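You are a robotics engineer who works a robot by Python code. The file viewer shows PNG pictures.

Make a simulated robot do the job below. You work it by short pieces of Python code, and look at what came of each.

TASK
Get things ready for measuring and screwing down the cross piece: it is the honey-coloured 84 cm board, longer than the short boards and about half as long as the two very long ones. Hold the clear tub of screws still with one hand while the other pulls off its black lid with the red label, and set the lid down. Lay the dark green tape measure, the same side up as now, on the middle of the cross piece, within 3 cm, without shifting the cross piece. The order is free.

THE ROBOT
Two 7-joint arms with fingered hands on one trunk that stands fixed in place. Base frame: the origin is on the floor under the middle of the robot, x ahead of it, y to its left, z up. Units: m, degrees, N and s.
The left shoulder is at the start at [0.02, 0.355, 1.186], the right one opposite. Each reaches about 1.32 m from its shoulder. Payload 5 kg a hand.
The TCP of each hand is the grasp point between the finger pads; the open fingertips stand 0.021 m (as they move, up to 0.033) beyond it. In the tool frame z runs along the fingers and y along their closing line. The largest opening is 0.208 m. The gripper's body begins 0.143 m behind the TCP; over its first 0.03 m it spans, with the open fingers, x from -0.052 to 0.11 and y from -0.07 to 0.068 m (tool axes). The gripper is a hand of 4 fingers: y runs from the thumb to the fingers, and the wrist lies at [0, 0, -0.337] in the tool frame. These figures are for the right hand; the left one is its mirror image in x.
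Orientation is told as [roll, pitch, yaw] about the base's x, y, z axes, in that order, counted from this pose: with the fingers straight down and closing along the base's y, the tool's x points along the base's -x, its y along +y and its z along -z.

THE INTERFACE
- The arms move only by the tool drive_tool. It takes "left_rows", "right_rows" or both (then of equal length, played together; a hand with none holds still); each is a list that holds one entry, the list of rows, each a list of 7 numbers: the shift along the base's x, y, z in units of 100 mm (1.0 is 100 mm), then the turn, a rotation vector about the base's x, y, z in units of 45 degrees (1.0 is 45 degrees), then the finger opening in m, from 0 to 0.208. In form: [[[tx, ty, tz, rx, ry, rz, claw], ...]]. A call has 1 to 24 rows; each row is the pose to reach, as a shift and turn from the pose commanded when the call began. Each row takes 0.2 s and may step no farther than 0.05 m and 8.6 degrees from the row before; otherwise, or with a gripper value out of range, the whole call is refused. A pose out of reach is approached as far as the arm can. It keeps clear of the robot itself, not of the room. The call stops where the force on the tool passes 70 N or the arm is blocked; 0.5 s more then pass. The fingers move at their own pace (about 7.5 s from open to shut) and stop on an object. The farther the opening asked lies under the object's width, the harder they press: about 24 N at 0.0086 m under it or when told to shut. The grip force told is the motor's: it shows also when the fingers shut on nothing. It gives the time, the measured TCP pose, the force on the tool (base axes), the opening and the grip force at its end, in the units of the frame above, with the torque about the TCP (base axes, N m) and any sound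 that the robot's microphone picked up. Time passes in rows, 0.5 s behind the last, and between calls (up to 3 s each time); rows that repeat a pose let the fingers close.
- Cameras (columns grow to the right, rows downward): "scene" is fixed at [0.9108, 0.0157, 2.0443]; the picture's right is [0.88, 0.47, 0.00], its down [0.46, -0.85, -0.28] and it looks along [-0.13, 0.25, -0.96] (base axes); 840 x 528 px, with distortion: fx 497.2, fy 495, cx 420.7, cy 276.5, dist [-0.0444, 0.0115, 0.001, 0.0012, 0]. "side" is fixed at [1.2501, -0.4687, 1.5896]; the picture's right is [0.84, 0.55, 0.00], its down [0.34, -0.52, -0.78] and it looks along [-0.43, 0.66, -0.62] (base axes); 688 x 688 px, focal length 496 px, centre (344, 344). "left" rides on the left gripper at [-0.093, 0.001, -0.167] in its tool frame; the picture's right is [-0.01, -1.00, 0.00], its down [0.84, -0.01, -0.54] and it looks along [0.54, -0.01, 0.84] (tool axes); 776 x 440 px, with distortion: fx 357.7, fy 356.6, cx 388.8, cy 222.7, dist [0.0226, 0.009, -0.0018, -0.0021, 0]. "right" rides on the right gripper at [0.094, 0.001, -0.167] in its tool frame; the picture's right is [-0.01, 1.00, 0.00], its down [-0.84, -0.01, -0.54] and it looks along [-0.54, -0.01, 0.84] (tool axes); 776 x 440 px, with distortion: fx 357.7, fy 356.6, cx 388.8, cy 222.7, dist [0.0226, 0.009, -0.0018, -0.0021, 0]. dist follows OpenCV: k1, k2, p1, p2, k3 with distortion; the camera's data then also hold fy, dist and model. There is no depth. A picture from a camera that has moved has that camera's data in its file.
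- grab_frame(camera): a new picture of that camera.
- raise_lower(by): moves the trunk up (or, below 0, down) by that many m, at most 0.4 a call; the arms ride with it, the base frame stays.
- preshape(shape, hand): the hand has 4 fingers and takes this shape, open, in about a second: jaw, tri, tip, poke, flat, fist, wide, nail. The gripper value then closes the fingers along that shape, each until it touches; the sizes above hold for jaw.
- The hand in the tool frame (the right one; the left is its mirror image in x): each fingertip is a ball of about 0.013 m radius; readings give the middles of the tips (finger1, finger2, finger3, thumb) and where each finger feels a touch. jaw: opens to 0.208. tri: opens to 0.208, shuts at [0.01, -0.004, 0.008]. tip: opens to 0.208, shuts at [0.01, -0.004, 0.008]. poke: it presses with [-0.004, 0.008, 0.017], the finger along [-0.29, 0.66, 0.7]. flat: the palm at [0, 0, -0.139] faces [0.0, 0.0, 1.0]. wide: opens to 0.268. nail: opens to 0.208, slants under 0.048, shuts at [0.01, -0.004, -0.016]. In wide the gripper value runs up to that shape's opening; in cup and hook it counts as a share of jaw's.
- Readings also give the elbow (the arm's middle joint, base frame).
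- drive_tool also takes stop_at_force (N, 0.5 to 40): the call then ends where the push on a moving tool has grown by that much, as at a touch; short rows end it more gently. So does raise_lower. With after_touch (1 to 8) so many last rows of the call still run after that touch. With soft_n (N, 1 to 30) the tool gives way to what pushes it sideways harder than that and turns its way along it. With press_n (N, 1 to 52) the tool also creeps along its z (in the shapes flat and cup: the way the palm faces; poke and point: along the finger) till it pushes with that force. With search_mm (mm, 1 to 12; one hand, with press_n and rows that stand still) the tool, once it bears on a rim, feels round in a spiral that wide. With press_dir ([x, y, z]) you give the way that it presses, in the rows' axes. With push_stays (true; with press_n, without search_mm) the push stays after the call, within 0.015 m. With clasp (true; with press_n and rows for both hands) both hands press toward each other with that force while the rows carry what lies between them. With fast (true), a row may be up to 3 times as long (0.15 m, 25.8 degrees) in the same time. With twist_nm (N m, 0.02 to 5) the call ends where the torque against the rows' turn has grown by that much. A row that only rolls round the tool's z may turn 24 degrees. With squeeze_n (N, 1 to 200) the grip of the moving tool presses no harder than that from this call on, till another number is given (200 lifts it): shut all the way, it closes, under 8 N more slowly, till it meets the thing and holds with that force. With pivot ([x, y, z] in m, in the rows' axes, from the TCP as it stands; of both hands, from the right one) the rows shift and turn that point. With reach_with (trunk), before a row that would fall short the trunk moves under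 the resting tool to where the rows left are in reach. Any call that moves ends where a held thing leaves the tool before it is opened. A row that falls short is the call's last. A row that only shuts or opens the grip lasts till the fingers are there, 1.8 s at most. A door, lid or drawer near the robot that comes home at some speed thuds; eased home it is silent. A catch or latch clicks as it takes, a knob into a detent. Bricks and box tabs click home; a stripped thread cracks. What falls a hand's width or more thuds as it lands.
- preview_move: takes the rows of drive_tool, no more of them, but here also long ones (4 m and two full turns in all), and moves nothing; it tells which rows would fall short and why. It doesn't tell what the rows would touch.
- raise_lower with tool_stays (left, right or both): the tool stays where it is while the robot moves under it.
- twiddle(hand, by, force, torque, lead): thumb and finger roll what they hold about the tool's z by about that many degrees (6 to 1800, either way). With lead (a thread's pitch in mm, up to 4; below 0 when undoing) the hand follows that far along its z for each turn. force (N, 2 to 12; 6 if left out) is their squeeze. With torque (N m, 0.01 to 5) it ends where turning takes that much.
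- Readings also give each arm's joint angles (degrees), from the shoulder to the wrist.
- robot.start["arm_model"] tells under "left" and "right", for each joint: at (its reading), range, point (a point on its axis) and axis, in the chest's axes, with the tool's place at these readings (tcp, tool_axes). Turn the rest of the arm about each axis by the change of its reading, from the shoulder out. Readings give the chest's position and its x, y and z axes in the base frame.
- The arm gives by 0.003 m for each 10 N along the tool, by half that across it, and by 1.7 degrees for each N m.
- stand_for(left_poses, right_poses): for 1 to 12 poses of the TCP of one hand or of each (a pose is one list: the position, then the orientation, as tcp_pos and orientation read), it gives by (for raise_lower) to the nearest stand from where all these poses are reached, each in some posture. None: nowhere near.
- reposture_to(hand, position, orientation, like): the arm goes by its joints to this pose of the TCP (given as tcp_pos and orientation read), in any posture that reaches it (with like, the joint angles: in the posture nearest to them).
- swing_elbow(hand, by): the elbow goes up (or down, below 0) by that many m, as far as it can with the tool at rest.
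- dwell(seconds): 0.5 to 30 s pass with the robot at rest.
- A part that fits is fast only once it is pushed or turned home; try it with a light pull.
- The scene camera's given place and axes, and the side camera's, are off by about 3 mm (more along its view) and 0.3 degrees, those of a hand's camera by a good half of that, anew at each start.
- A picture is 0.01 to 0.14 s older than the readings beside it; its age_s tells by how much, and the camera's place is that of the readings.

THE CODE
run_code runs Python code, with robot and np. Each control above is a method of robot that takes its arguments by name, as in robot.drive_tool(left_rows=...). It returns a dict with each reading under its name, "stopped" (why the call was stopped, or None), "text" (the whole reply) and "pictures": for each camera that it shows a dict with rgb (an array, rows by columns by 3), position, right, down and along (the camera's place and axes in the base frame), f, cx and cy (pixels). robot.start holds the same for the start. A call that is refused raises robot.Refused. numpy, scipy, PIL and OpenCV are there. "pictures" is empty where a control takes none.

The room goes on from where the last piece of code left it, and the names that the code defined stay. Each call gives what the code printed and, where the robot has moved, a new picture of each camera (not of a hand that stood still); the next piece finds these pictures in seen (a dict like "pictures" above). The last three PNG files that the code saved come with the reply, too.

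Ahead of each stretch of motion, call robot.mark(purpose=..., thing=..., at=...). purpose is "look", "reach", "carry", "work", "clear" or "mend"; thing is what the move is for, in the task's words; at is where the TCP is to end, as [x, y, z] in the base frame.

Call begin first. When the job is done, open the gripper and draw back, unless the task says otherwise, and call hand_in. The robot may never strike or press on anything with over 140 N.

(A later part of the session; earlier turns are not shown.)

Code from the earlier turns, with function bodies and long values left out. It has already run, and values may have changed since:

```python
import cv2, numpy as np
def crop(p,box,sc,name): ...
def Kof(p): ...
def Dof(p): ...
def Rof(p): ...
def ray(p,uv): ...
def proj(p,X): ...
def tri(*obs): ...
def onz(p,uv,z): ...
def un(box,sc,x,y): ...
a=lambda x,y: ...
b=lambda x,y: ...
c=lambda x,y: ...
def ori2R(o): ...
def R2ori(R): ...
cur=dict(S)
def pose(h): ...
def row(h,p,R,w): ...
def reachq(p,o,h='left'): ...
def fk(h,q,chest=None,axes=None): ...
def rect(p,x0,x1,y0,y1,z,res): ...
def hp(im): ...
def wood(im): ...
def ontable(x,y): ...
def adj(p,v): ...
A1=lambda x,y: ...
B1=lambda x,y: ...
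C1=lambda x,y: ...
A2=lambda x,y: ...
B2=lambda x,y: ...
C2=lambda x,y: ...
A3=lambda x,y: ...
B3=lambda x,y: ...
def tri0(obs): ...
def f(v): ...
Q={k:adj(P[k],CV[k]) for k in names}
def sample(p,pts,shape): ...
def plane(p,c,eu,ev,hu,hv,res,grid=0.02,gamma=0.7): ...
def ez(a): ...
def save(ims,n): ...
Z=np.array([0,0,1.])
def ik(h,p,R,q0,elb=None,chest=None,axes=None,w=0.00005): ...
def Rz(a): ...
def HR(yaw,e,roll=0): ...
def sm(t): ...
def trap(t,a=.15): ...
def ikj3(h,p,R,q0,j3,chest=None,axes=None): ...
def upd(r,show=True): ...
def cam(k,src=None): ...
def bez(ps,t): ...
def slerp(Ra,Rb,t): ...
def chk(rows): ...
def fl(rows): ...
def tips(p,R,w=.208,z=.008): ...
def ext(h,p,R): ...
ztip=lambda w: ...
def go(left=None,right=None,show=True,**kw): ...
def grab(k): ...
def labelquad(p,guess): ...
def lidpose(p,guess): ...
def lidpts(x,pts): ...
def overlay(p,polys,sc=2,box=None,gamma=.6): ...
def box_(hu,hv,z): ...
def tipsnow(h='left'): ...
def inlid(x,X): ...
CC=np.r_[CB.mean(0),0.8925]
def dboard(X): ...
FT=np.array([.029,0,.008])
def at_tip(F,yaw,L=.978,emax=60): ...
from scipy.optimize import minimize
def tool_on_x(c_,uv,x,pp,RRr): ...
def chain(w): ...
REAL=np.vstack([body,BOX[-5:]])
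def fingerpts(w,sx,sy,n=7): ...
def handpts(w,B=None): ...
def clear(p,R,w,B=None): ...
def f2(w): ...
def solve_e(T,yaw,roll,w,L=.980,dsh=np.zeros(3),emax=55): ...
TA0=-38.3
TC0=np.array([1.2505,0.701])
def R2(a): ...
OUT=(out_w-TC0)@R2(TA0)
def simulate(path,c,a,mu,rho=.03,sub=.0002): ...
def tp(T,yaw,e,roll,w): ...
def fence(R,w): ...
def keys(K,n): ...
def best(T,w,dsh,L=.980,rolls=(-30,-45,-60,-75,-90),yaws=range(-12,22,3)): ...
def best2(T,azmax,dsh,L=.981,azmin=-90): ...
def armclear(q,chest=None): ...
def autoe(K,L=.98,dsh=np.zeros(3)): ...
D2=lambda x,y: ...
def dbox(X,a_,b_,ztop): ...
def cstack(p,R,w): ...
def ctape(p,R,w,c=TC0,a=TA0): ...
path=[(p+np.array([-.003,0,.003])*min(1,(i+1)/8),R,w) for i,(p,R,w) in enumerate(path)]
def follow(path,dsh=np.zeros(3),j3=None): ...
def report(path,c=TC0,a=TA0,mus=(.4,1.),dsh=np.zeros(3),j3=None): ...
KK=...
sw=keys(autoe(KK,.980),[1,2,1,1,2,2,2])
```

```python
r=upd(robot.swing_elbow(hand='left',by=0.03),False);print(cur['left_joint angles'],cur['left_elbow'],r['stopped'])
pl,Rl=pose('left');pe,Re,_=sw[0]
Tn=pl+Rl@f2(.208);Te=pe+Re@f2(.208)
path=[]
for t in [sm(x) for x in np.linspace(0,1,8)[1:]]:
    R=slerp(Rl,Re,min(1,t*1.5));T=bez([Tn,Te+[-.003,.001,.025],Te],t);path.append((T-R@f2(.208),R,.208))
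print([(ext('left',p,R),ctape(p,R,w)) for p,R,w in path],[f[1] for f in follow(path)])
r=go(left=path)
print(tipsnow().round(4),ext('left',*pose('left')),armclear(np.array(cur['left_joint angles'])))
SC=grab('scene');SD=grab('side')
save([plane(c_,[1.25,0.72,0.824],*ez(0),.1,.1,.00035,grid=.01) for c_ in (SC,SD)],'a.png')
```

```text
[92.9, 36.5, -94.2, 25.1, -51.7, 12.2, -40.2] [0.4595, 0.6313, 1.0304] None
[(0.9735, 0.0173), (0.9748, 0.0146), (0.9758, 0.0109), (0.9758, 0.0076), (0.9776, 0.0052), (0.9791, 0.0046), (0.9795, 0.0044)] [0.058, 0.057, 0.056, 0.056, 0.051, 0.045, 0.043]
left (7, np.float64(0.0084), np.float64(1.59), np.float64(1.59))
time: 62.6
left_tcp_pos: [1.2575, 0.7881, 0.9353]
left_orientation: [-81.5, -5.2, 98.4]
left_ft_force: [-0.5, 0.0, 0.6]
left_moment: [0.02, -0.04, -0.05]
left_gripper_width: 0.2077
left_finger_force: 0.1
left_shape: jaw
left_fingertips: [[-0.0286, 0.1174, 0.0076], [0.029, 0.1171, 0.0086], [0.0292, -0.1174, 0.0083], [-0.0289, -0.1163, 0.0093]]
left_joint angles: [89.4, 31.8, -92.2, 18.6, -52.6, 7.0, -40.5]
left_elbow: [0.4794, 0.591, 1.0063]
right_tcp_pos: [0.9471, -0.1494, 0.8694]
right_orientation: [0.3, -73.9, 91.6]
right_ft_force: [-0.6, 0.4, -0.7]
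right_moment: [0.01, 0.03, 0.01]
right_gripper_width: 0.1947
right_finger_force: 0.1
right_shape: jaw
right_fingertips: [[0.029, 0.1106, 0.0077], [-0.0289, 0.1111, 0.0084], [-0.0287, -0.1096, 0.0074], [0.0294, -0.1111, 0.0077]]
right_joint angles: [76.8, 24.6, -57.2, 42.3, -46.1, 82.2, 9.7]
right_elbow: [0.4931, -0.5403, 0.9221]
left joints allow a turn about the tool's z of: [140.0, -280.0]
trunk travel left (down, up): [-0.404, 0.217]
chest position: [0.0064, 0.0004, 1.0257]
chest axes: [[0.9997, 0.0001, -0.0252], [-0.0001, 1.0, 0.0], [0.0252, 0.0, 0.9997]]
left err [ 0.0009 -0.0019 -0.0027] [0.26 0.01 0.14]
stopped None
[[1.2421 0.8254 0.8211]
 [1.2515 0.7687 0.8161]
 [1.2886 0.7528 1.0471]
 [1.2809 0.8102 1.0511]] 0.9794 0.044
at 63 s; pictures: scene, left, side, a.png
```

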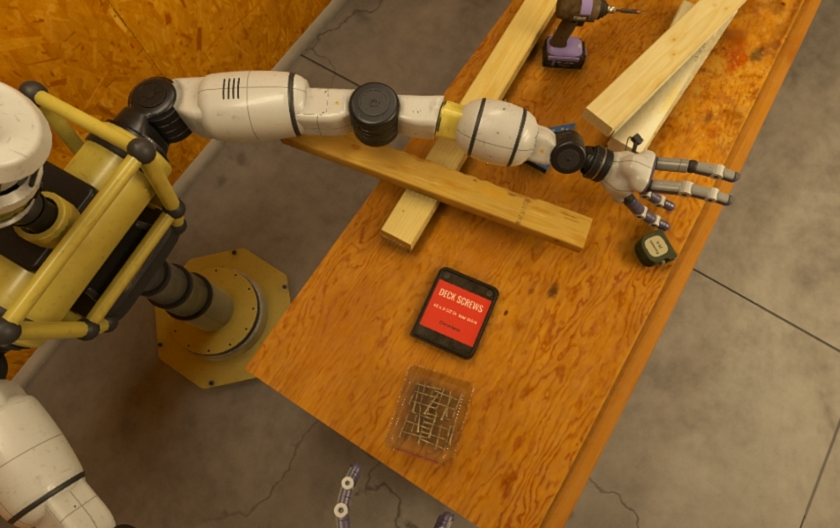

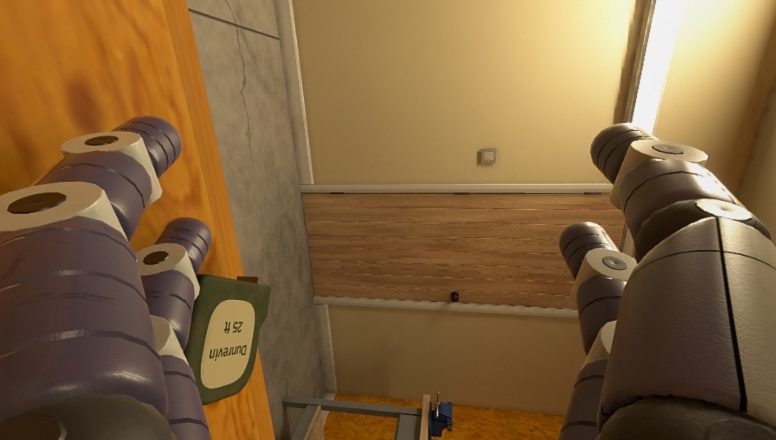

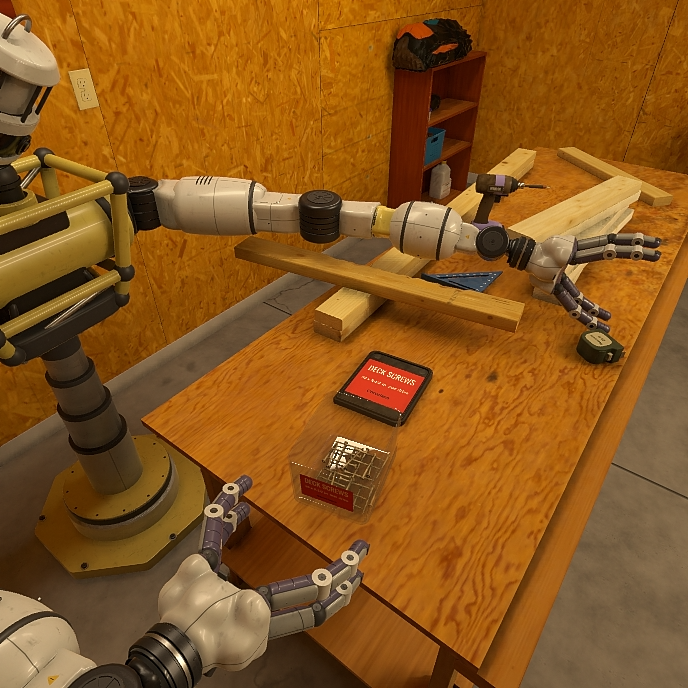

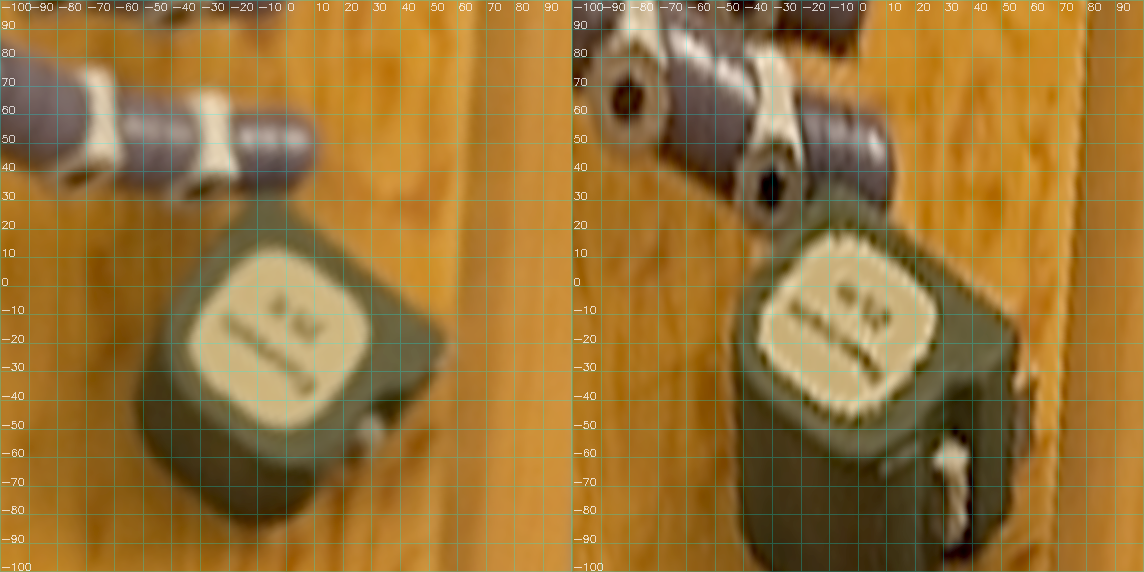

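```python
def params(R):
    z=R[:,2];yaw=np.degrees(np.arctan2(z[1],z[0]));e=np.degrees(np.arcsin(-z[2]));M=HR(yaw,e).T@R;return yaw,e,np.degrees(np.arctan2(M[1,0],M[0,0]))
def nowkey(w): p,R=pose('left');return (*(p+R@f2(w)),*params(R),w)
g_=np.stack(np.meshgrid(np.arange(-.04,.044,.001),np.arange(-.042,.035,.001)),-1).reshape(-1,2)
g_=g_[[cv2.pointPolygonTest((OUT*1000).astype(np.float32),(float(x*1000),float(y*1000)),True)>1.5 for x,y in g_]]
def tsamp(c_,c,a,z): return sample(c_,np.c_[c+g_@R2(a).T,np.full(len(g_),z)],(1,len(g_)))[0].astype(float)
TPL={k:tsamp(Q[k],TC0,TA0,.8283) for k in ('scene','side')}
def track(cams,c,a,z=.8283):
    def cost(x): return sum(np.minimum(np.abs(tsamp(c_,x[:2]/1000,x[2],z)-TPL[k]),45).mean() for k,c_ in cams.items())
    st=min(((cost(np.array([c[0]*1000+dx,c[1]*1000+dy,a+da])),dx,dy,da) for dx in range(-20,21,5) for dy in range(-20,21,5) for da in (-30,-15,0,15,30)))
    x0=np.array([c[0]*1000+st[1],c[1]*1000+st[2],a+st[3]])
    s=minimize(cost,x0,method='Nelder-Mead',options=dict(initial_simplex=np.vstack([x0,x0+np.diag([2,2,5])]),xatol=.05,fatol=.001))
    print('tape',s.x.round(1),round(s.fun/len(cams),1));return s.x[:2]/1000,s.x[2]
def look(c,a,z=.8283,use=('scene','side')):
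    global SC,SD
    SC=grab('scene');SD=grab('side');cams={k:v_ for k,v_ in dict(scene=SC,side=SD).items() if k in use};c,a=track(cams,c,a,z);ims=[]
    for c_ in (SC,SD):
        im=plane(c_,[*c,z],*ez(0),.1,.1,.00035,grid=.02);o=OUT@R2(a).T
        cv2.polylines(im,[np.round(np.c_[(o[:,0]+.1),(.1-o[:,1])]/.00035).astype(np.int32)],True,(255,0,255),1);ims.append(im)
    save(ims,'a.png');return c,a
path=keys([nowkey(.208)]+autoe([(1.247,.762,.819,8,30,-85,.208),(1.221,.724,.819,1,30,-85,.208)]),[2,6])[1:]
robot.mark(purpose='work',thing='slide the tape measure into reach',at=[float(x) for x in path[-1][0]])
r=go(left=path)
print(tipsnow().round(4),armclear(np.array(cur['left_joint angles'])))
tc,ta=look(np.array([1.25,.674]),-5)
```

```text
[10.0, 17.8]
left (8, np.float64(0.007), np.float64(1.74), np.float64(1.74))
time: 64.7
left_tcp_pos: [1.2484, 0.7438, 0.9365]
left_orientation: [-72.3, -4.8, 89.3]
left_ft_force: [-1.1, 0.8, 0.2]
left_moment: [0.17, 0.07, -0.09]
left_gripper_width: 0.2076
left_finger_force: 0.1
left_shape: jaw
left_fingertips: [[-0.0286, 0.1174, 0.0076], [0.029, 0.1171, 0.0086], [0.0292, -0.1174, 0.0083], [-0.0289, -0.1163, 0.0093]]
left_touch: [-, [0.0414, 0.1161, 0.0054], -, -]
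left_joint angles: [92.8, 31.5, -93.1, 17.6, -52.6, 22.2, -41.9]
left_elbow: [0.4823, 0.5915, 1.0354]
right_tcp_pos: [0.9471, -0.1489, 0.8693]
right_orientation: [0.3, -73.9, 91.6]
right_ft_force: [-1.0, 0.2, 0.3]
right_moment: [0.02, 0.02, 0.01]
right_gripper_width: 0.1947
right_finger_force: 0.0
right_shape: jaw
right_fingertips: [[0.029, 0.1106, 0.0077], [-0.0289, 0.1111, 0.0084], [-0.0287, -0.1096, 0.0074], [0.0294, -0.1111, 0.0077]]
right_joint angles: [76.8, 24.5, -57.2, 42.2, -46.1, 82.2, 9.7]
right_elbow: [0.4908, -0.5402, 0.9234]
left joints allow a turn about the tool's z of: [130.0, -230.0]
trunk travel left (down, up): [-0.404, 0.217]
chest position: [0.0064, 0.0005, 1.0257]
chest axes: [[0.9997, 0.0, -0.0252], [0.0, 1.0, -0.0001], [0.0252, 0.0001, 0.9997]]
left err [-0.001   0.0006  0.0016] [ 0.04 -0.11 -0.18]
stopped None
[[1.2204 0.7822 0.8251]
 [1.2208 0.7248 0.8203]
 [1.2915 0.705  1.043 ]
 [1.2929 0.763  1.0465]] 0.059
tape [1245.5  672.5  -10.7] 6.7
at 65 s; pictures: scene, left, side, a.png
```

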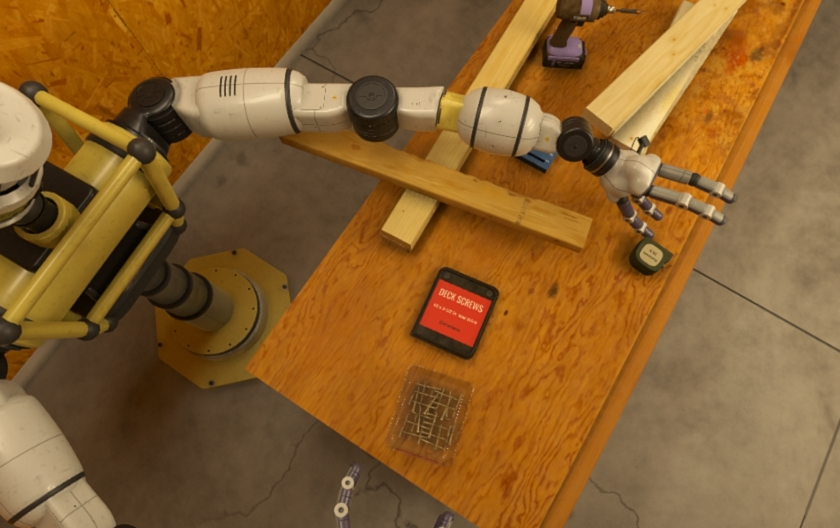

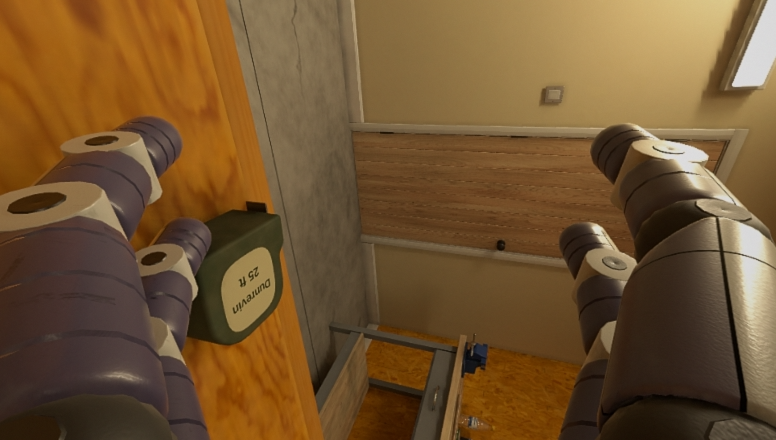

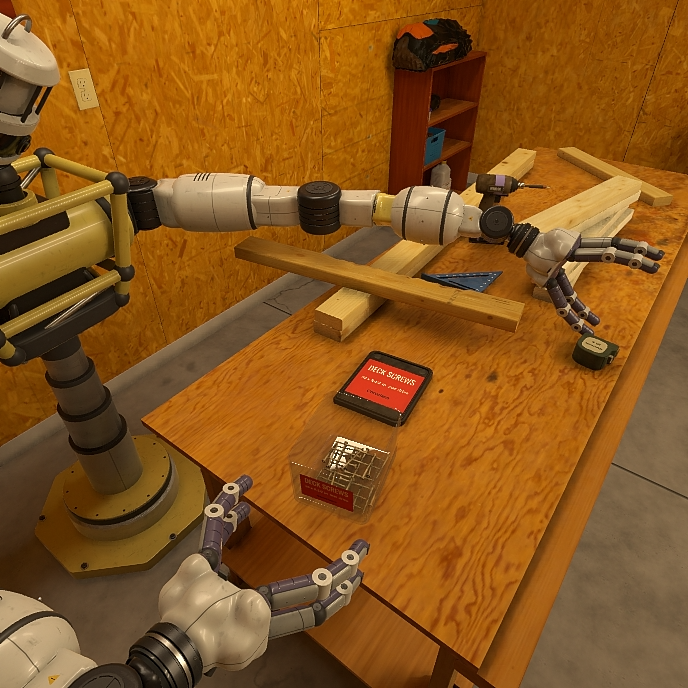

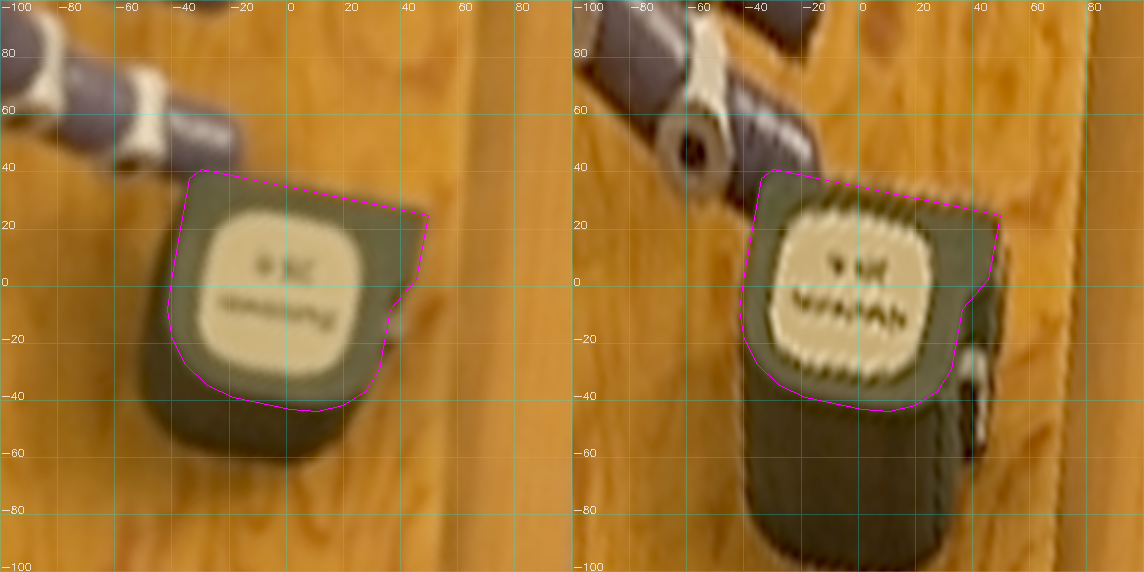

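```python
def report(path,c,a,mus=(.5,1.),rho=.037):
    logs=[simulate(path,c,a,mu,rho) for mu in mus];fo=follow(path)
    for i,(p,R,w) in enumerate(path):
        print((p+R@f2(w)).round(3),ext('left',p,R),clear(p,R,w,REAL),clear(p,R,w),'arm',fo[i][1],fo[i][0][2:6].round(),fence(R,w),[(*lg[i-1][0].round(3).tolist(),round(lg[i-1][1])) for lg in logs] if i else '')
KK=[(1.229,.727,.820,1,30,-86,.208),(1.258,.724,.820,2,30,-88,.208),(1.259,.705,.820,3,30,-90,.208),(1.258,.685,.820,5,30,-90,.208),(1.256,.645,.818,4,30,-88,.208),(1.252,.60,.815,2,30,-82,.208)]
sw=keys([nowkey(.208)]+autoe(KK,.980),[1,4,2,2,3,3]);report(sw,tc,ta)
go(left=sw[1:],preview=True)
```

```text
[15.0, 6.2, 9.2, 13.5, 17.2, 21.2]
[1.22  0.725 0.821] 0.9791 0.049 0.04 arm 0.059 [-94.  19. -53.  22.] (1, 25) 
[1.229 0.727 0.82 ] 0.9793 0.0491 0.0397 arm 0.052 [-90.  19. -51.  19.] (1, 23) [(1.246, 0.672, -10), (1.246, 0.672, -10)]
[1.236 0.726 0.82 ] 0.9786 0.0467 0.0366 arm 0.047 [-88.  20. -49.  17.] (1, 21) [(1.246, 0.672, -10), (1.246, 0.672, -10)]
[1.244 0.726 0.82 ] 0.9783 0.0441 0.0345 arm 0.041 [-84.  20. -48.  15.] (1, 18) [(1.246, 0.671, -10), (1.246, 0.671, -10)]
[1.251 0.725 0.82 ] 0.9787 0.0422 0.0326 arm 0.033 [-78.  20. -45.  14.] (2, 16) [(1.247, 0.67, -10), (1.25, 0.669, -13)]
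[1.258 0.724 0.82 ] 0.9796 0.0411 0.0313 arm 0.025 [-72.  18. -43.  13.] (2, 14) [(1.247, 0.669, -9), (1.254, 0.666, -17)]
[1.258 0.714 0.82 ] 0.9794 0.0356 0.0206 arm 0.031 [-78.  19. -46.  12.] (2, 16) [(1.249, 0.663, -5), (1.257, 0.658, -14)]
[1.259 0.705 0.82 ] 0.9795 0.032 0.0107 arm 0.037 [-83.  18. -48.  12.] (3, 17) [(1.252, 0.655, -1), (1.26, 0.65, -10)]
[1.258 0.695 0.82 ] 0.9792 0.0302 0.0113 arm 0.045 [-92.  19. -53.  12.] (4, 19) [(1.255, 0.647, 4), (1.263, 0.643, -5)]
[1.258 0.685 0.82 ] 0.9798 0.0323 0.0188 arm 0.054 [-99.  18. -57.  13.] (5, 21) [(1.256, 0.638, 6), (1.266, 0.636, 0)]
[1.257 0.672 0.819] 0.9793 0.0338 0.0218 arm 0.058 [-102.   19.  -59.   13.] (4, 23) [(1.256, 0.624, 8), (1.27, 0.626, 7)]
[1.257 0.658 0.819] 0.979 0.0359 0.0249 arm 0.064 [-104.   19.  -60.   14.] (4, 24) [(1.256, 0.611, 9), (1.272, 0.614, 12)]
[1.256 0.645 0.818] 0.9791 0.038 0.0279 arm 0.067 [-106.   19.  -61.   16.] (4, 25) [(1.256, 0.598, 9), (1.274, 0.602, 16)]
[1.255 0.63  0.817] 0.9788 0.0395 0.0298 arm 0.07 [-108.   19.  -62.   17.] (3, 26) [(1.255, 0.583, 10), (1.276, 0.589, 23)]
[1.253 0.615 0.816] 0.9789 0.0408 0.0311 arm 0.072 [-109.   19.  -63.   18.] (3, 28) [(1.254, 0.568, 11), (1.278, 0.576, 29)]
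[1.252 0.6   0.815] 0.9793 0.0421 0.0337 arm 0.074 [-109.   19.  -63.   20.] (3, 29) [(1.253, 0.553, 13), (1.28, 0.564, 37)]
left (15, np.float64(0.0196), np.float64(2.86), np.float64(2.86))
every row is in reach
left fingertips at the last pose, as now bent (base frame): [[1.253, 0.657, 0.823], [1.252, 0.6, 0.815], [1.338, 0.571, 1.031], [1.34, 0.629, 1.038]]
at 65 s; pictures: scene, side
```

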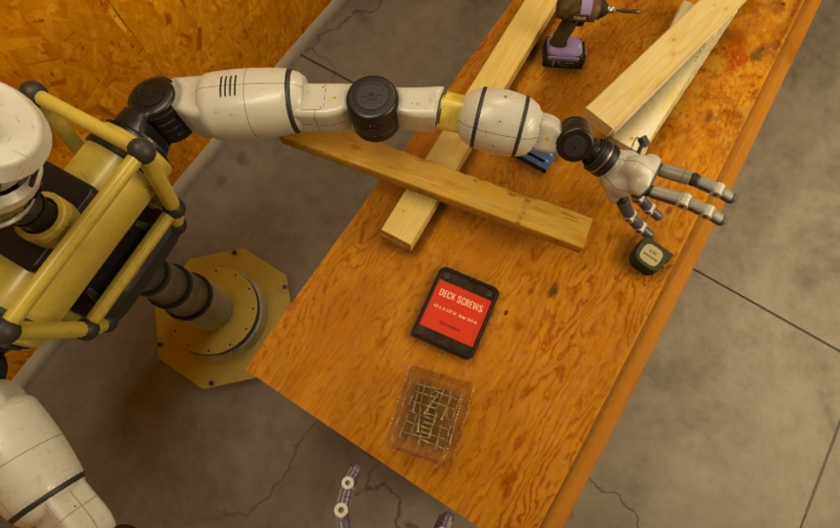

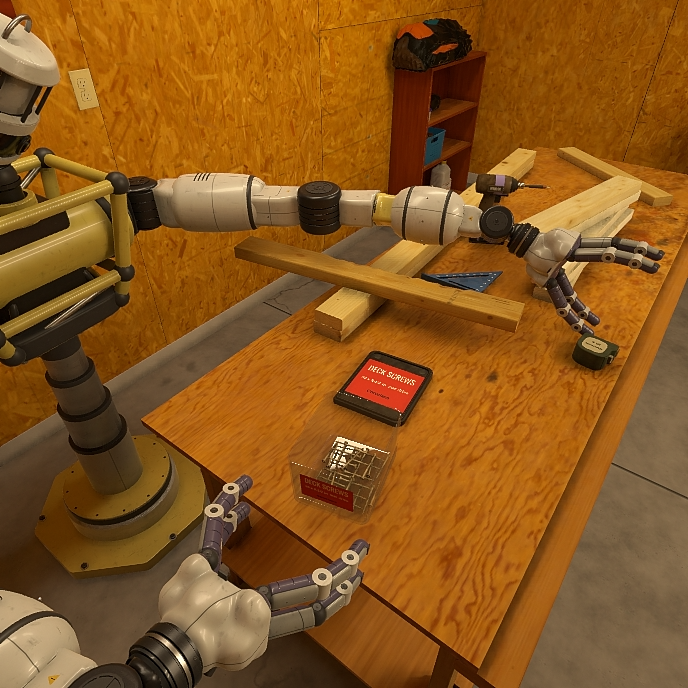

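```python
KK=[(1.227,.731,.820,1,30,-86,.208),(1.258,.732,.820,2,30,-88,.208),(1.261,.722,.820,2,30,-90,.208),(1.261,.705,.820,2,30,-90,.208),(1.260,.685,.820,2,30,-90,.208),(1.257,.645,.818,1,30,-88,.208),(1.253,.60,.815,0,30,-82,.208)]
sw=keys([nowkey(.208)]+autoe(KK,.980),[1,4,1,2,2,3,3]);report(sw,tc,ta)
go(left=sw[1:],preview=True)
```

```text
[15.2, 4.8, 4.8, 7.8, 10.8, 15.5, 20.5]
[1.22  0.725 0.821] 0.9791 0.049 0.04 arm 0.059 [-94.  19. -53.  22.] (1, 25) 
[1.227 0.731 0.82 ] 0.9799 0.0521 0.0434 arm 0.052 [-90.  18. -50.  20.] (1, 23) [(1.246, 0.672, -10), (1.246, 0.672, -10)]
[1.235 0.731 0.82 ] 0.9786 0.0504 0.0413 arm 0.046 [-87.  20. -49.  17.] (1, 20) [(1.246, 0.672, -10), (1.246, 0.672, -10)]
[1.243 0.732 0.82 ] 0.9781 0.0481 0.0404 arm 0.038 [-82.  20. -47.  15.] (1, 18) [(1.246, 0.672, -10), (1.246, 0.672, -10)]
[1.25  0.732 0.82 ] 0.9784 0.0467 0.0396 arm 0.029 [-75.  20. -44.  14.] (2, 15) [(1.246, 0.672, -10), (1.246, 0.672, -10)]
[1.258 0.732 0.82 ] 0.9796 0.0464 0.0388 arm 0.018 [-66.  18. -41.  13.] (2, 13) [(1.246, 0.672, -10), (1.246, 0.672, -10)]
[1.261 0.722 0.82 ] 0.9798 0.0408 0.0305 arm 0.016 [-66.  18. -41.  13.] (2, 13) [(1.247, 0.668, -8), (1.248, 0.668, -9)]
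[1.261 0.714 0.82 ] 0.9797 0.0356 0.022 arm 0.025 [-72.  18. -43.  13.] (2, 14) [(1.249, 0.662, -4), (1.251, 0.661, -5)]
[1.261 0.705 0.82 ] 0.98 0.0318 0.0135 arm 0.029 [-76.  18. -45.  13.] (2, 16) [(1.251, 0.656, 0), (1.253, 0.655, -2)]
[1.26  0.695 0.82 ] 0.9796 0.0284 0.0052 arm 0.034 [-82.  18. -48.  13.] (2, 17) [(1.253, 0.648, 4), (1.256, 0.648, 3)]
[1.26  0.685 0.82 ] 0.9796 0.0273 0.009 arm 0.039 [-86.  18. -50.  13.] (2, 19) [(1.253, 0.638, 4), (1.256, 0.638, 5)]
[1.259 0.672 0.819] 0.979 0.0276 0.0132 arm 0.046 [-91.  19. -53.  14.] (1, 20) [(1.252, 0.624, 5), (1.256, 0.625, 6)]
[1.258 0.658 0.819] 0.9789 0.0303 0.0175 arm 0.052 [-94.  19. -55.  15.] (1, 22) [(1.251, 0.611, 5), (1.255, 0.611, 6)]
[1.257 0.645 0.818] 0.9793 0.0331 0.0218 arm 0.058 [-97.  19. -56.  16.] (1, 23) [(1.25, 0.598, 5), (1.254, 0.598, 6)]
[1.256 0.63  0.817] 0.9789 0.0356 0.0248 arm 0.062 [-100.   19.  -58.   17.] (1, 25) [(1.249, 0.583, 5), (1.253, 0.583, 7)]
[1.254 0.615 0.816] 0.9791 0.038 0.0274 arm 0.067 [-102.   19.  -60.   19.] (1, 27) [(1.248, 0.568, 5), (1.253, 0.568, 8)]
[1.253 0.6   0.815] 0.9799 0.0403 0.0302 arm 0.07 [-104.   18.  -61.   21.] (1, 28) [(1.247, 0.553, 5), (1.252, 0.553, 8)]
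left (16, np.float64(0.0195), np.float64(2.71), np.float64(2.71))
every row is in reach
left fingertips at the last pose, as now bent (base frame): [[1.256, 0.657, 0.823], [1.253, 0.6, 0.816], [1.335, 0.568, 1.032], [1.339, 0.626, 1.039]]
at 65 s; pictures: scene, side
```

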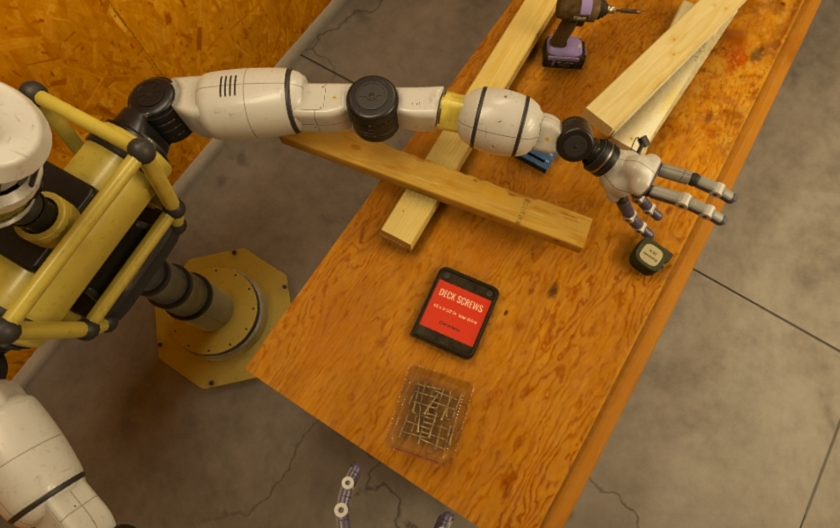

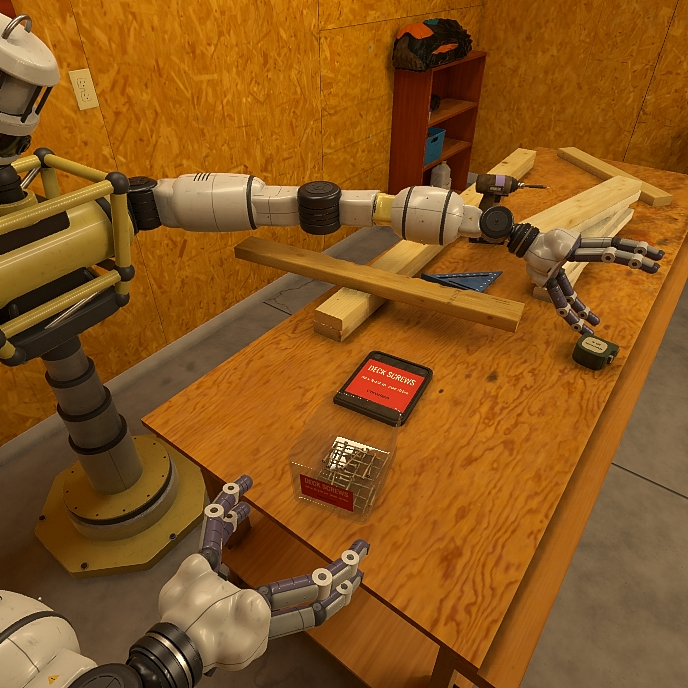

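```python
KK=[(1.227,.731,.820,1,30,-86,.208),(1.258,.733,.820,5,30,-88,.208),(1.261,.722,.821,5,30,-90,.208),(1.261,.705,.821,3.5,30,-90,.208),(1.260,.685,.821,2,30,-90,.208),(1.258,.645,.819,1,30,-88,.208),(1.254,.60,.815,0,30,-82,.208)]
sw=keys([nowkey(.208)]+autoe(KK,.980),[1,4,2,2,3,4,5])
print(min(f[1] for f in follow(sw)),min(clear(*x,REAL) for x in sw),min(clear(*x) for x in sw),[simulate(sw,tc,ta,mu,.037)[-1] for mu in (.5,1.)])
robot.mark(purpose='work',thing='slide the tape measure into reach',at=[float(x) for x in sw[-1][0]])
r=go(left=sw[1:])
print(tipsnow().round(4),armclear(np.array(cur['left_joint angles'])))
tc,ta=look(np.array([1.25,.553]),6)
```

```text
[15.2, 7.8, 7.8, 9.0, 10.8, 15.2, 20.2]
0.033 0.0278 0.0072 [(array([1.24776107, 0.55267605]), np.float64(4.706152533615511)), (array([1.25139285, 0.55283114]), np.float64(6.891734390350722))]
left (21, np.float64(0.0118), np.float64(2.63), np.float64(2.63))
time: 69.3
left_tcp_pos: [1.289, 0.6139, 0.9314]
left_orientation: [-69.5, -8.0, 87.4]
left_ft_force: [-0.3, 2.5, 2.4]
left_moment: [0.4, 0.16, -0.04]
left_gripper_width: 0.2077
left_finger_force: 0.0
left_shape: jaw
left_fingertips: [[-0.0286, 0.1174, 0.0076], [0.0286, 0.1181, 0.008], [0.0292, -0.1174, 0.0083], [-0.0289, -0.1163, 0.0093]]
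left_touch: [-, [0.0401, 0.1163, 0.0078], -, -]
left_joint angles: [94.9, 22.9, -103.8, 16.5, -60.2, 20.8, -26.8]
left_elbow: [0.5087, 0.5204, 1.0458]
right_tcp_pos: [0.9469, -0.1494, 0.8694]
right_orientation: [0.3, -73.9, 91.6]
right_ft_force: [0.4, 0.2, 1.1]
right_moment: [-0.1, 0.01, 0.0]
right_gripper_width: 0.1947
right_finger_force: 0.0
right_shape: jaw
right_fingertips: [[0.029, 0.1106, 0.0077], [-0.0289, 0.1111, 0.0084], [-0.0287, -0.1096, 0.0074], [0.0294, -0.1111, 0.0077]]
right_joint angles: [76.7, 24.5, -57.2, 42.2, -46.1, 82.3, 9.7]
right_elbow: [0.4925, -0.54, 0.9238]
left joints allow a turn about the tool's z of: [150.0, -210.0]
trunk travel left (down, up): [-0.404, 0.217]
chest position: [0.0062, 0.0007, 1.0256]
chest axes: [[0.9997, -0.0003, -0.025], [0.0003, 1.0, -0.0003], [0.025, 0.0003, 0.9997]]
left err [0.001  0.0015 0.0011] [0.5  0.04 0.19]
stopped None
[[1.257  0.6594 0.8238]
 [1.2546 0.6029 0.8151]
 [1.3359 0.5679 1.0334]
 [1.339  0.6256 1.0401]] 0.07
tape [1247.9  554.7    5.9] 11.0
at 69 s; pictures: scene, left, side, a.png
```

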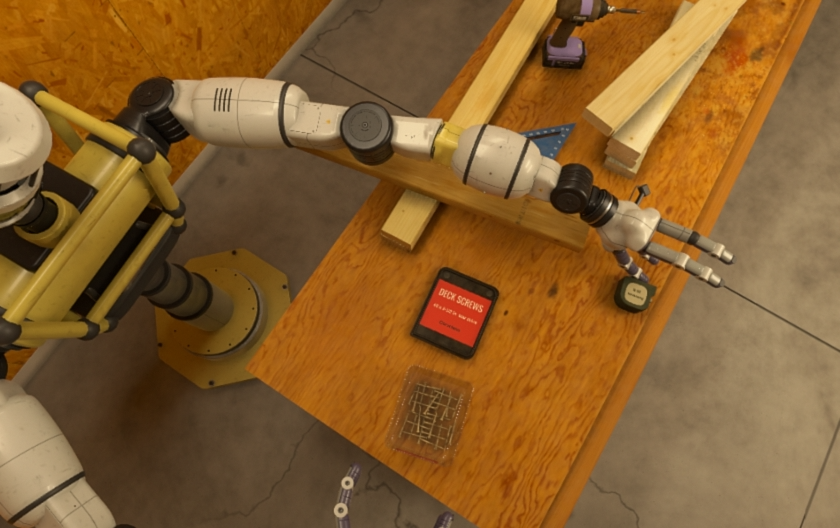

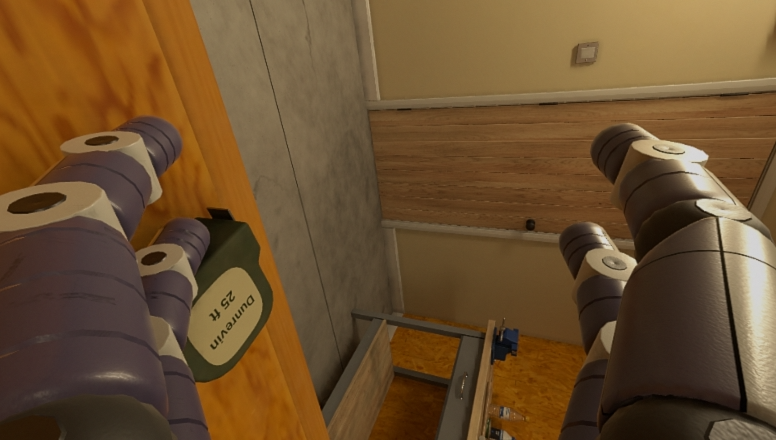

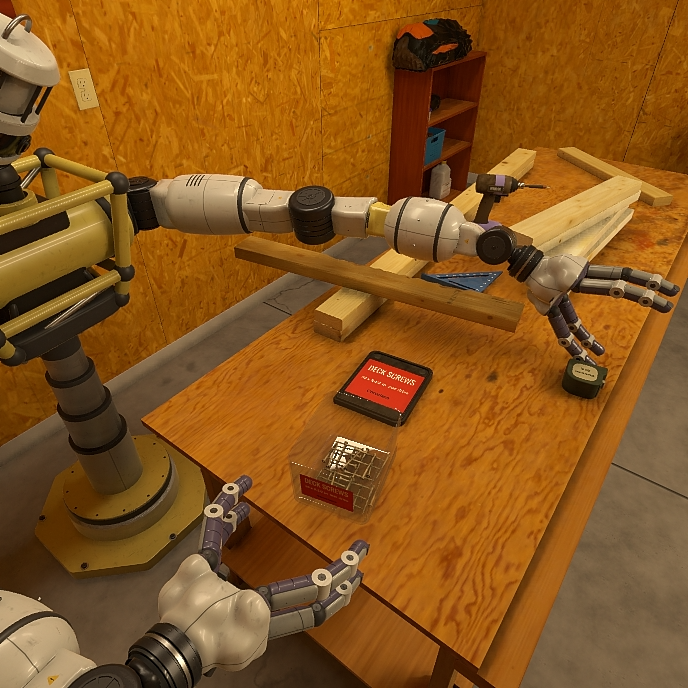

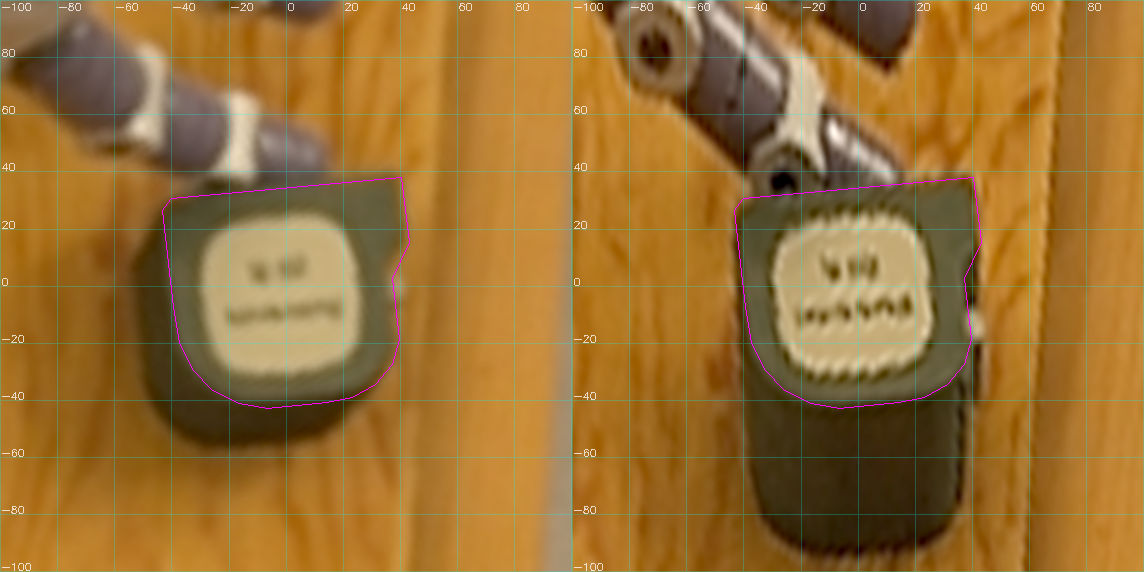

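```python
KK=[(1.250,.565,.814,0,26,-76,.208),(1.243,.525,.813,0,29,-58,.19),(1.236,.495,.812,1,32,-32,.16),(1.231,.475,.812,2,34,-8,.13),(1.230,.472,.812,2,34,0,.115)]
sw=keys([nowkey(.208)]+autoe(KK,.978),[4,4,4,4,2]);report(sw,tc,ta)
print([ctape(*x,*l) for x,l in zip(sw[1:],simulate(sw,tc,ta,.7,.037))][-3:])
go(left=sw[1:],preview=True)
for yaw in (6,-10,-25):
    R=HR(yaw,34);p=CC+Z*.034-R@FT
    for j3 in (-120,-100,-80):
        q,e_,el=ikj3('left',p,R,np.array([100,60,j3,130,-150,70,-20.]),j3);print(yaw,q,e_,el,ext('left',p,R),armclear(q))
```

```text
[23.2, 29.0, 32.0, 34.0, 34.0]
[1.255 0.602 0.816] 0.9809 0.0417 0.0309 arm 0.069 [-104.   16.  -60.   21.] (1, 28) 
[1.254 0.593 0.816] 0.9798 0.0419 0.0335 arm 0.072 [-106.   18.  -62.   21.] (1, 29) [(1.247, 0.545, 6), (1.247, 0.545, 6)]
[1.252 0.584 0.815] 0.9789 0.0424 0.0362 arm 0.075 [-108.   19.  -63.   21.] (2, 29) [(1.246, 0.536, 6), (1.246, 0.536, 6)]
[1.251 0.574 0.815] 0.9781 0.0443 0.0393 arm 0.077 [-110.   20.  -64.   21.] (2, 30) [(1.244, 0.527, 6), (1.244, 0.527, 6)]
[1.25  0.565 0.814] 0.9775 0.0478 0.0432 arm 0.079 [-111.   21.  -65.   22.] (2, 31) [(1.243, 0.517, 6), (1.243, 0.517, 6)]
[1.248 0.555 0.814] 0.9773 0.0535 0.0479 arm 0.082 [-113.   21.  -66.   23.] (2, 30) [(1.242, 0.507, 6), (1.242, 0.507, 6)]
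[1.247 0.545 0.813] 0.9772 0.0583 0.0549 arm 0.084 [-114.   21.  -67.   24.] (1, 29) [(1.24, 0.497, 7), (1.24, 0.497, 7)]
[1.245 0.535 0.813] 0.9774 0.0647 0.0613 arm 0.086 [-115.   21.  -68.   26.] (1, 29) [(1.238, 0.487, 7), (1.238, 0.487, 7)]
[1.243 0.525 0.813] 0.9776 0.0724 0.0693 arm 0.088 [-116.   21.  -69.   27.] (0, 28) [(1.237, 0.477, 7), (1.237, 0.477, 7)]
[1.241 0.518 0.813] 0.9733 0.0774 0.0748 arm 0.092 [-119.   25.  -71.   27.] (-2, 26) [(1.235, 0.47, 7), (1.235, 0.47, 7)]
[1.24  0.51  0.812] 0.9691 0.083 0.081 arm 0.095 [-122.   28.  -74.   26.] (-5, 25) [(1.234, 0.463, 8), (1.234, 0.463, 8)]
[1.238 0.502 0.812] 0.9648 0.0891 0.0876 arm 0.099 [-125.   31.  -75.   26.] (-8, 24) [(1.232, 0.455, 8), (1.232, 0.455, 8)]
[1.236 0.495 0.812] 0.9606 0.0954 0.0943 arm 0.101 [-127.   33.  -77.   26.] (-12, 23) [(1.231, 0.448, 8), (1.231, 0.448, 8)]
[1.235 0.49  0.812] 0.9564 0.099 0.0984 arm 0.104 [-129.   36.  -79.   26.] (-15, 23) [(1.229, 0.443, 8), (1.229, 0.443, 8)]
[1.234 0.485 0.812] 0.9522 0.1002 0.1002 arm 0.106 [-131.   38.  -80.   26.] (-18, 24) [(1.228, 0.438, 8), (1.228, 0.438, 8)]
[1.232 0.48  0.812] 0.9482 0.1013 0.1013 arm 0.108 [-132.   39.  -81.   25.] (-21, 26) [(1.227, 0.433, 9), (1.227, 0.433, 9)]
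[1.231 0.475 0.812] 0.9443 0.1025 0.1025 arm 0.111 [-134.   41.  -82.   25.] (-25, 27) [(1.226, 0.428, 9), (1.226, 0.428, 9)]
[1.231 0.474 0.812] 0.9407 0.1008 0.1008 arm 0.112 [-135.   42.  -84.   25.] (-28, 28) [(1.226, 0.426, 9), (1.226, 0.426, 9)]
[1.23  0.472 0.812] 0.9372 0.0993 0.0974 arm 0.113 [-136.   44.  -84.   24.] (-31, 29) [(1.225, 0.425, 9), (1.225, 0.425, 9)]
[-0.001, -0.001, -0.001]
left (18, np.float64(0.0191), np.float64(6.42), np.float64(6.43))
every row is in reach
left fingertips at the last pose, as now bent (base frame): [[1.26, 0.519, 0.858], [1.227, 0.518, 0.81], [1.237, 0.283, 0.812], [1.271, 0.285, 0.86]]
6 [ 140.2   90.9 -120.   138.9 -122.7   70.7  -31.2] 0.0 [0.057 0.866 1.031] 0.4151 0.156
6 [ 120.1   90.8 -100.   138.9 -122.6   70.4  -31.1] 0.0 [0.056 0.866 1.033] 0.4151 0.157
6 [ 100.    90.8  -80.   138.9 -122.6   70.2  -30.9] 0.0 [0.055 0.866 1.036] 0.4151 0.157
-10 [ 142.5   98.2 -120.   133.6 -107.7   60.1  -58.1] 0.0 [0.015 0.865 0.981] 0.4555 0.16
-10 [ 120.7   97.1 -100.   133.7 -107.2   57.   -57. ] 0.0 [0.006 0.866 1.006] 0.4555 0.168
-10 [  99.1   97.1  -80.   133.7 -106.8   54.2  -56. ] 0.0 [-1.000e-03  8.660e-01  1.028e+00] 0.4555 0.175
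-25 [ 142.8  100.3 -120.   126.   -88.4   55.7  -85.2] 0.0 [0.004 0.863 0.967] 0.5122 0.162
-25 [ 120.1   98.9 -100.   126.   -86.4   51.4  -85.5] 0.0 [-0.008  0.865  0.999] 0.5122 0.172
-25 [ 97.8  98.9 -80.  126.  -84.6  47.8 -85.9] 0.0 [-0.016  0.865  1.027] 0.5122 0.179
at 69 s; pictures: scene, side
```

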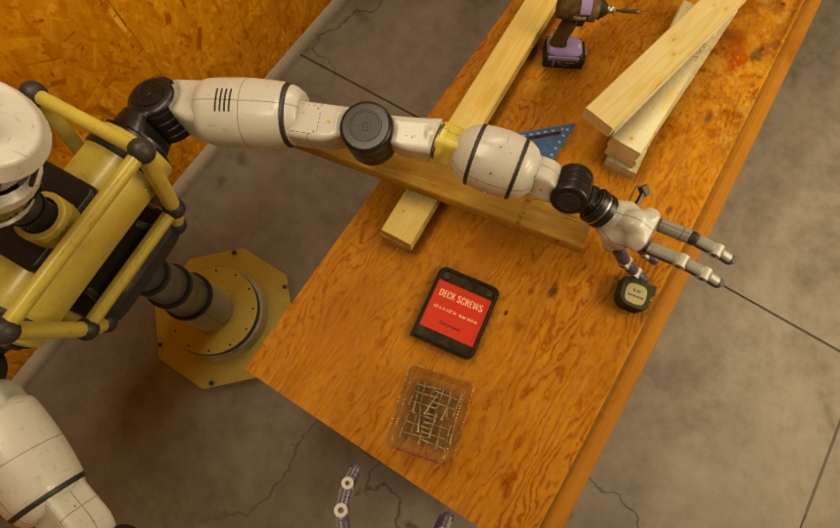

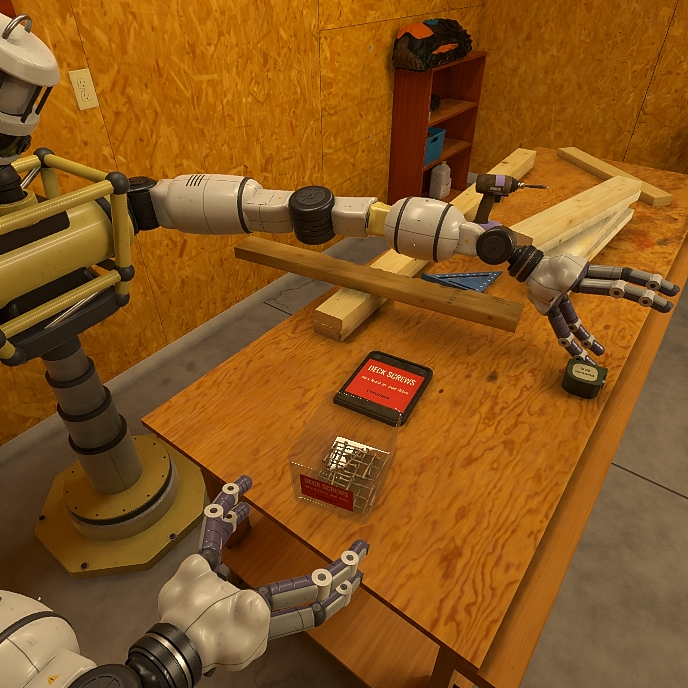

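```python
KK=[(1.250,.565,.815,0,26,-76,.208),(1.243,.527,.814,0,29,-58,.19),(1.237,.500,.813,2,33,-32,.16),(1.233,.484,.812,5,37,-10,.135),(1.231,.482,.812,7,38,0,.115)]
sw=keys([nowkey(.208)]+autoe(KK,.978),[4,4,5,5,4])
lg=simulate(sw,tc,ta,.8,.037)
print(min(f[1] for f in follow(sw)),min(clear(*x) for x in sw),max(ext('left',*x[:2]) for x in sw[1:]),lg[-1])
robot.mark(purpose='work',thing='slide the tape measure into reach',at=[float(x) for x in sw[-1][0]])
r=go(left=sw[1:])
print(tipsnow().round(4),armclear(np.array(cur['left_joint angles'])))
L13=grab('left');TPL['left']=TPL['scene']
tc,ta=look(*lg[-1])
def showL(L,c,a,z=.8283,n='b.png'):
    im=plane(L,[*c,z],*ez(0),.1,.1,.00025,grid=.02);o=OUT@R2(a).T
    cv2.polylines(im,[np.round(np.c_[(o[:,0]+.1),(.1-o[:,1])]/.00025).astype(np.int32)],True,(255,0,255),1);save([im],n)
showL(L13,tc,ta)
```

```text
[23.2, 29.0, 33.0, 37.0, 38.0]
0.069 0.0309 0.9798 (array([1.22685174, 0.43440441]), np.float64(9.67713372286341))
left (22, np.float64(0.0186), np.float64(5.08), np.float64(5.08))
time: 74.1
left_tcp_pos: [1.2511, 0.4145, 0.8386]
left_orientation: [-0.5, -52.0, 8.0]
left_ft_force: [-0.1, -1.0, -0.4]
left_moment: [0.03, 0.0, 0.01]
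left_gripper_width: 0.1103
left_finger_force: 0.2
left_shape: jaw
left_fingertips: [[-0.0288, 0.0664, 0.0087], [0.0289, 0.0668, 0.0082], [0.0291, -0.0675, 0.0083], [-0.0288, -0.0688, 0.0077]]
left_joint angles: [101.5, 14.3, -125.1, 32.3, -84.8, 34.9, -53.6]
left_elbow: [0.5236, 0.4515, 1.0913]
right_tcp_pos: [0.9471, -0.1491, 0.8691]
right_orientation: [0.3, -73.9, 91.6]
right_ft_force: [0.1, -0.1, 1.0]
right_moment: [0.02, 0.03, 0.01]
right_gripper_width: 0.1947
right_finger_force: 0.0
right_shape: jaw
right_fingertips: [[0.029, 0.1106, 0.0077], [-0.0289, 0.1111, 0.0084], [-0.0287, -0.1096, 0.0074], [0.0294, -0.1111, 0.0077]]
right_joint angles: [76.6, 24.5, -57.2, 42.2, -46.1, 82.2, 9.6]
right_elbow: [0.4918, -0.5381, 0.9256]
left joints allow a turn about the tool's z of: [110.0, -230.0]
trunk travel left (down, up): [-0.404, 0.217]
chest position: [0.0064, 0.0003, 1.0257]
chest axes: [[0.9997, 0.0, -0.0247], [0.0, 1.0, 0.0], [0.0247, 0.0, 0.9997]]
left err [ 0.      0.0011 -0.0012] [-0.31 -0.04  0.61]
stopped None
[[1.2667 0.4837 0.8556]
 [1.231  0.4791 0.8104]
 [1.2488 0.3459 0.8109]
 [1.2838 0.3496 0.8569]] 0.101
tape [1240.9  424.2    6.6] 22.9
at 74 s; pictures: scene, left, side, a.png, b.png
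```

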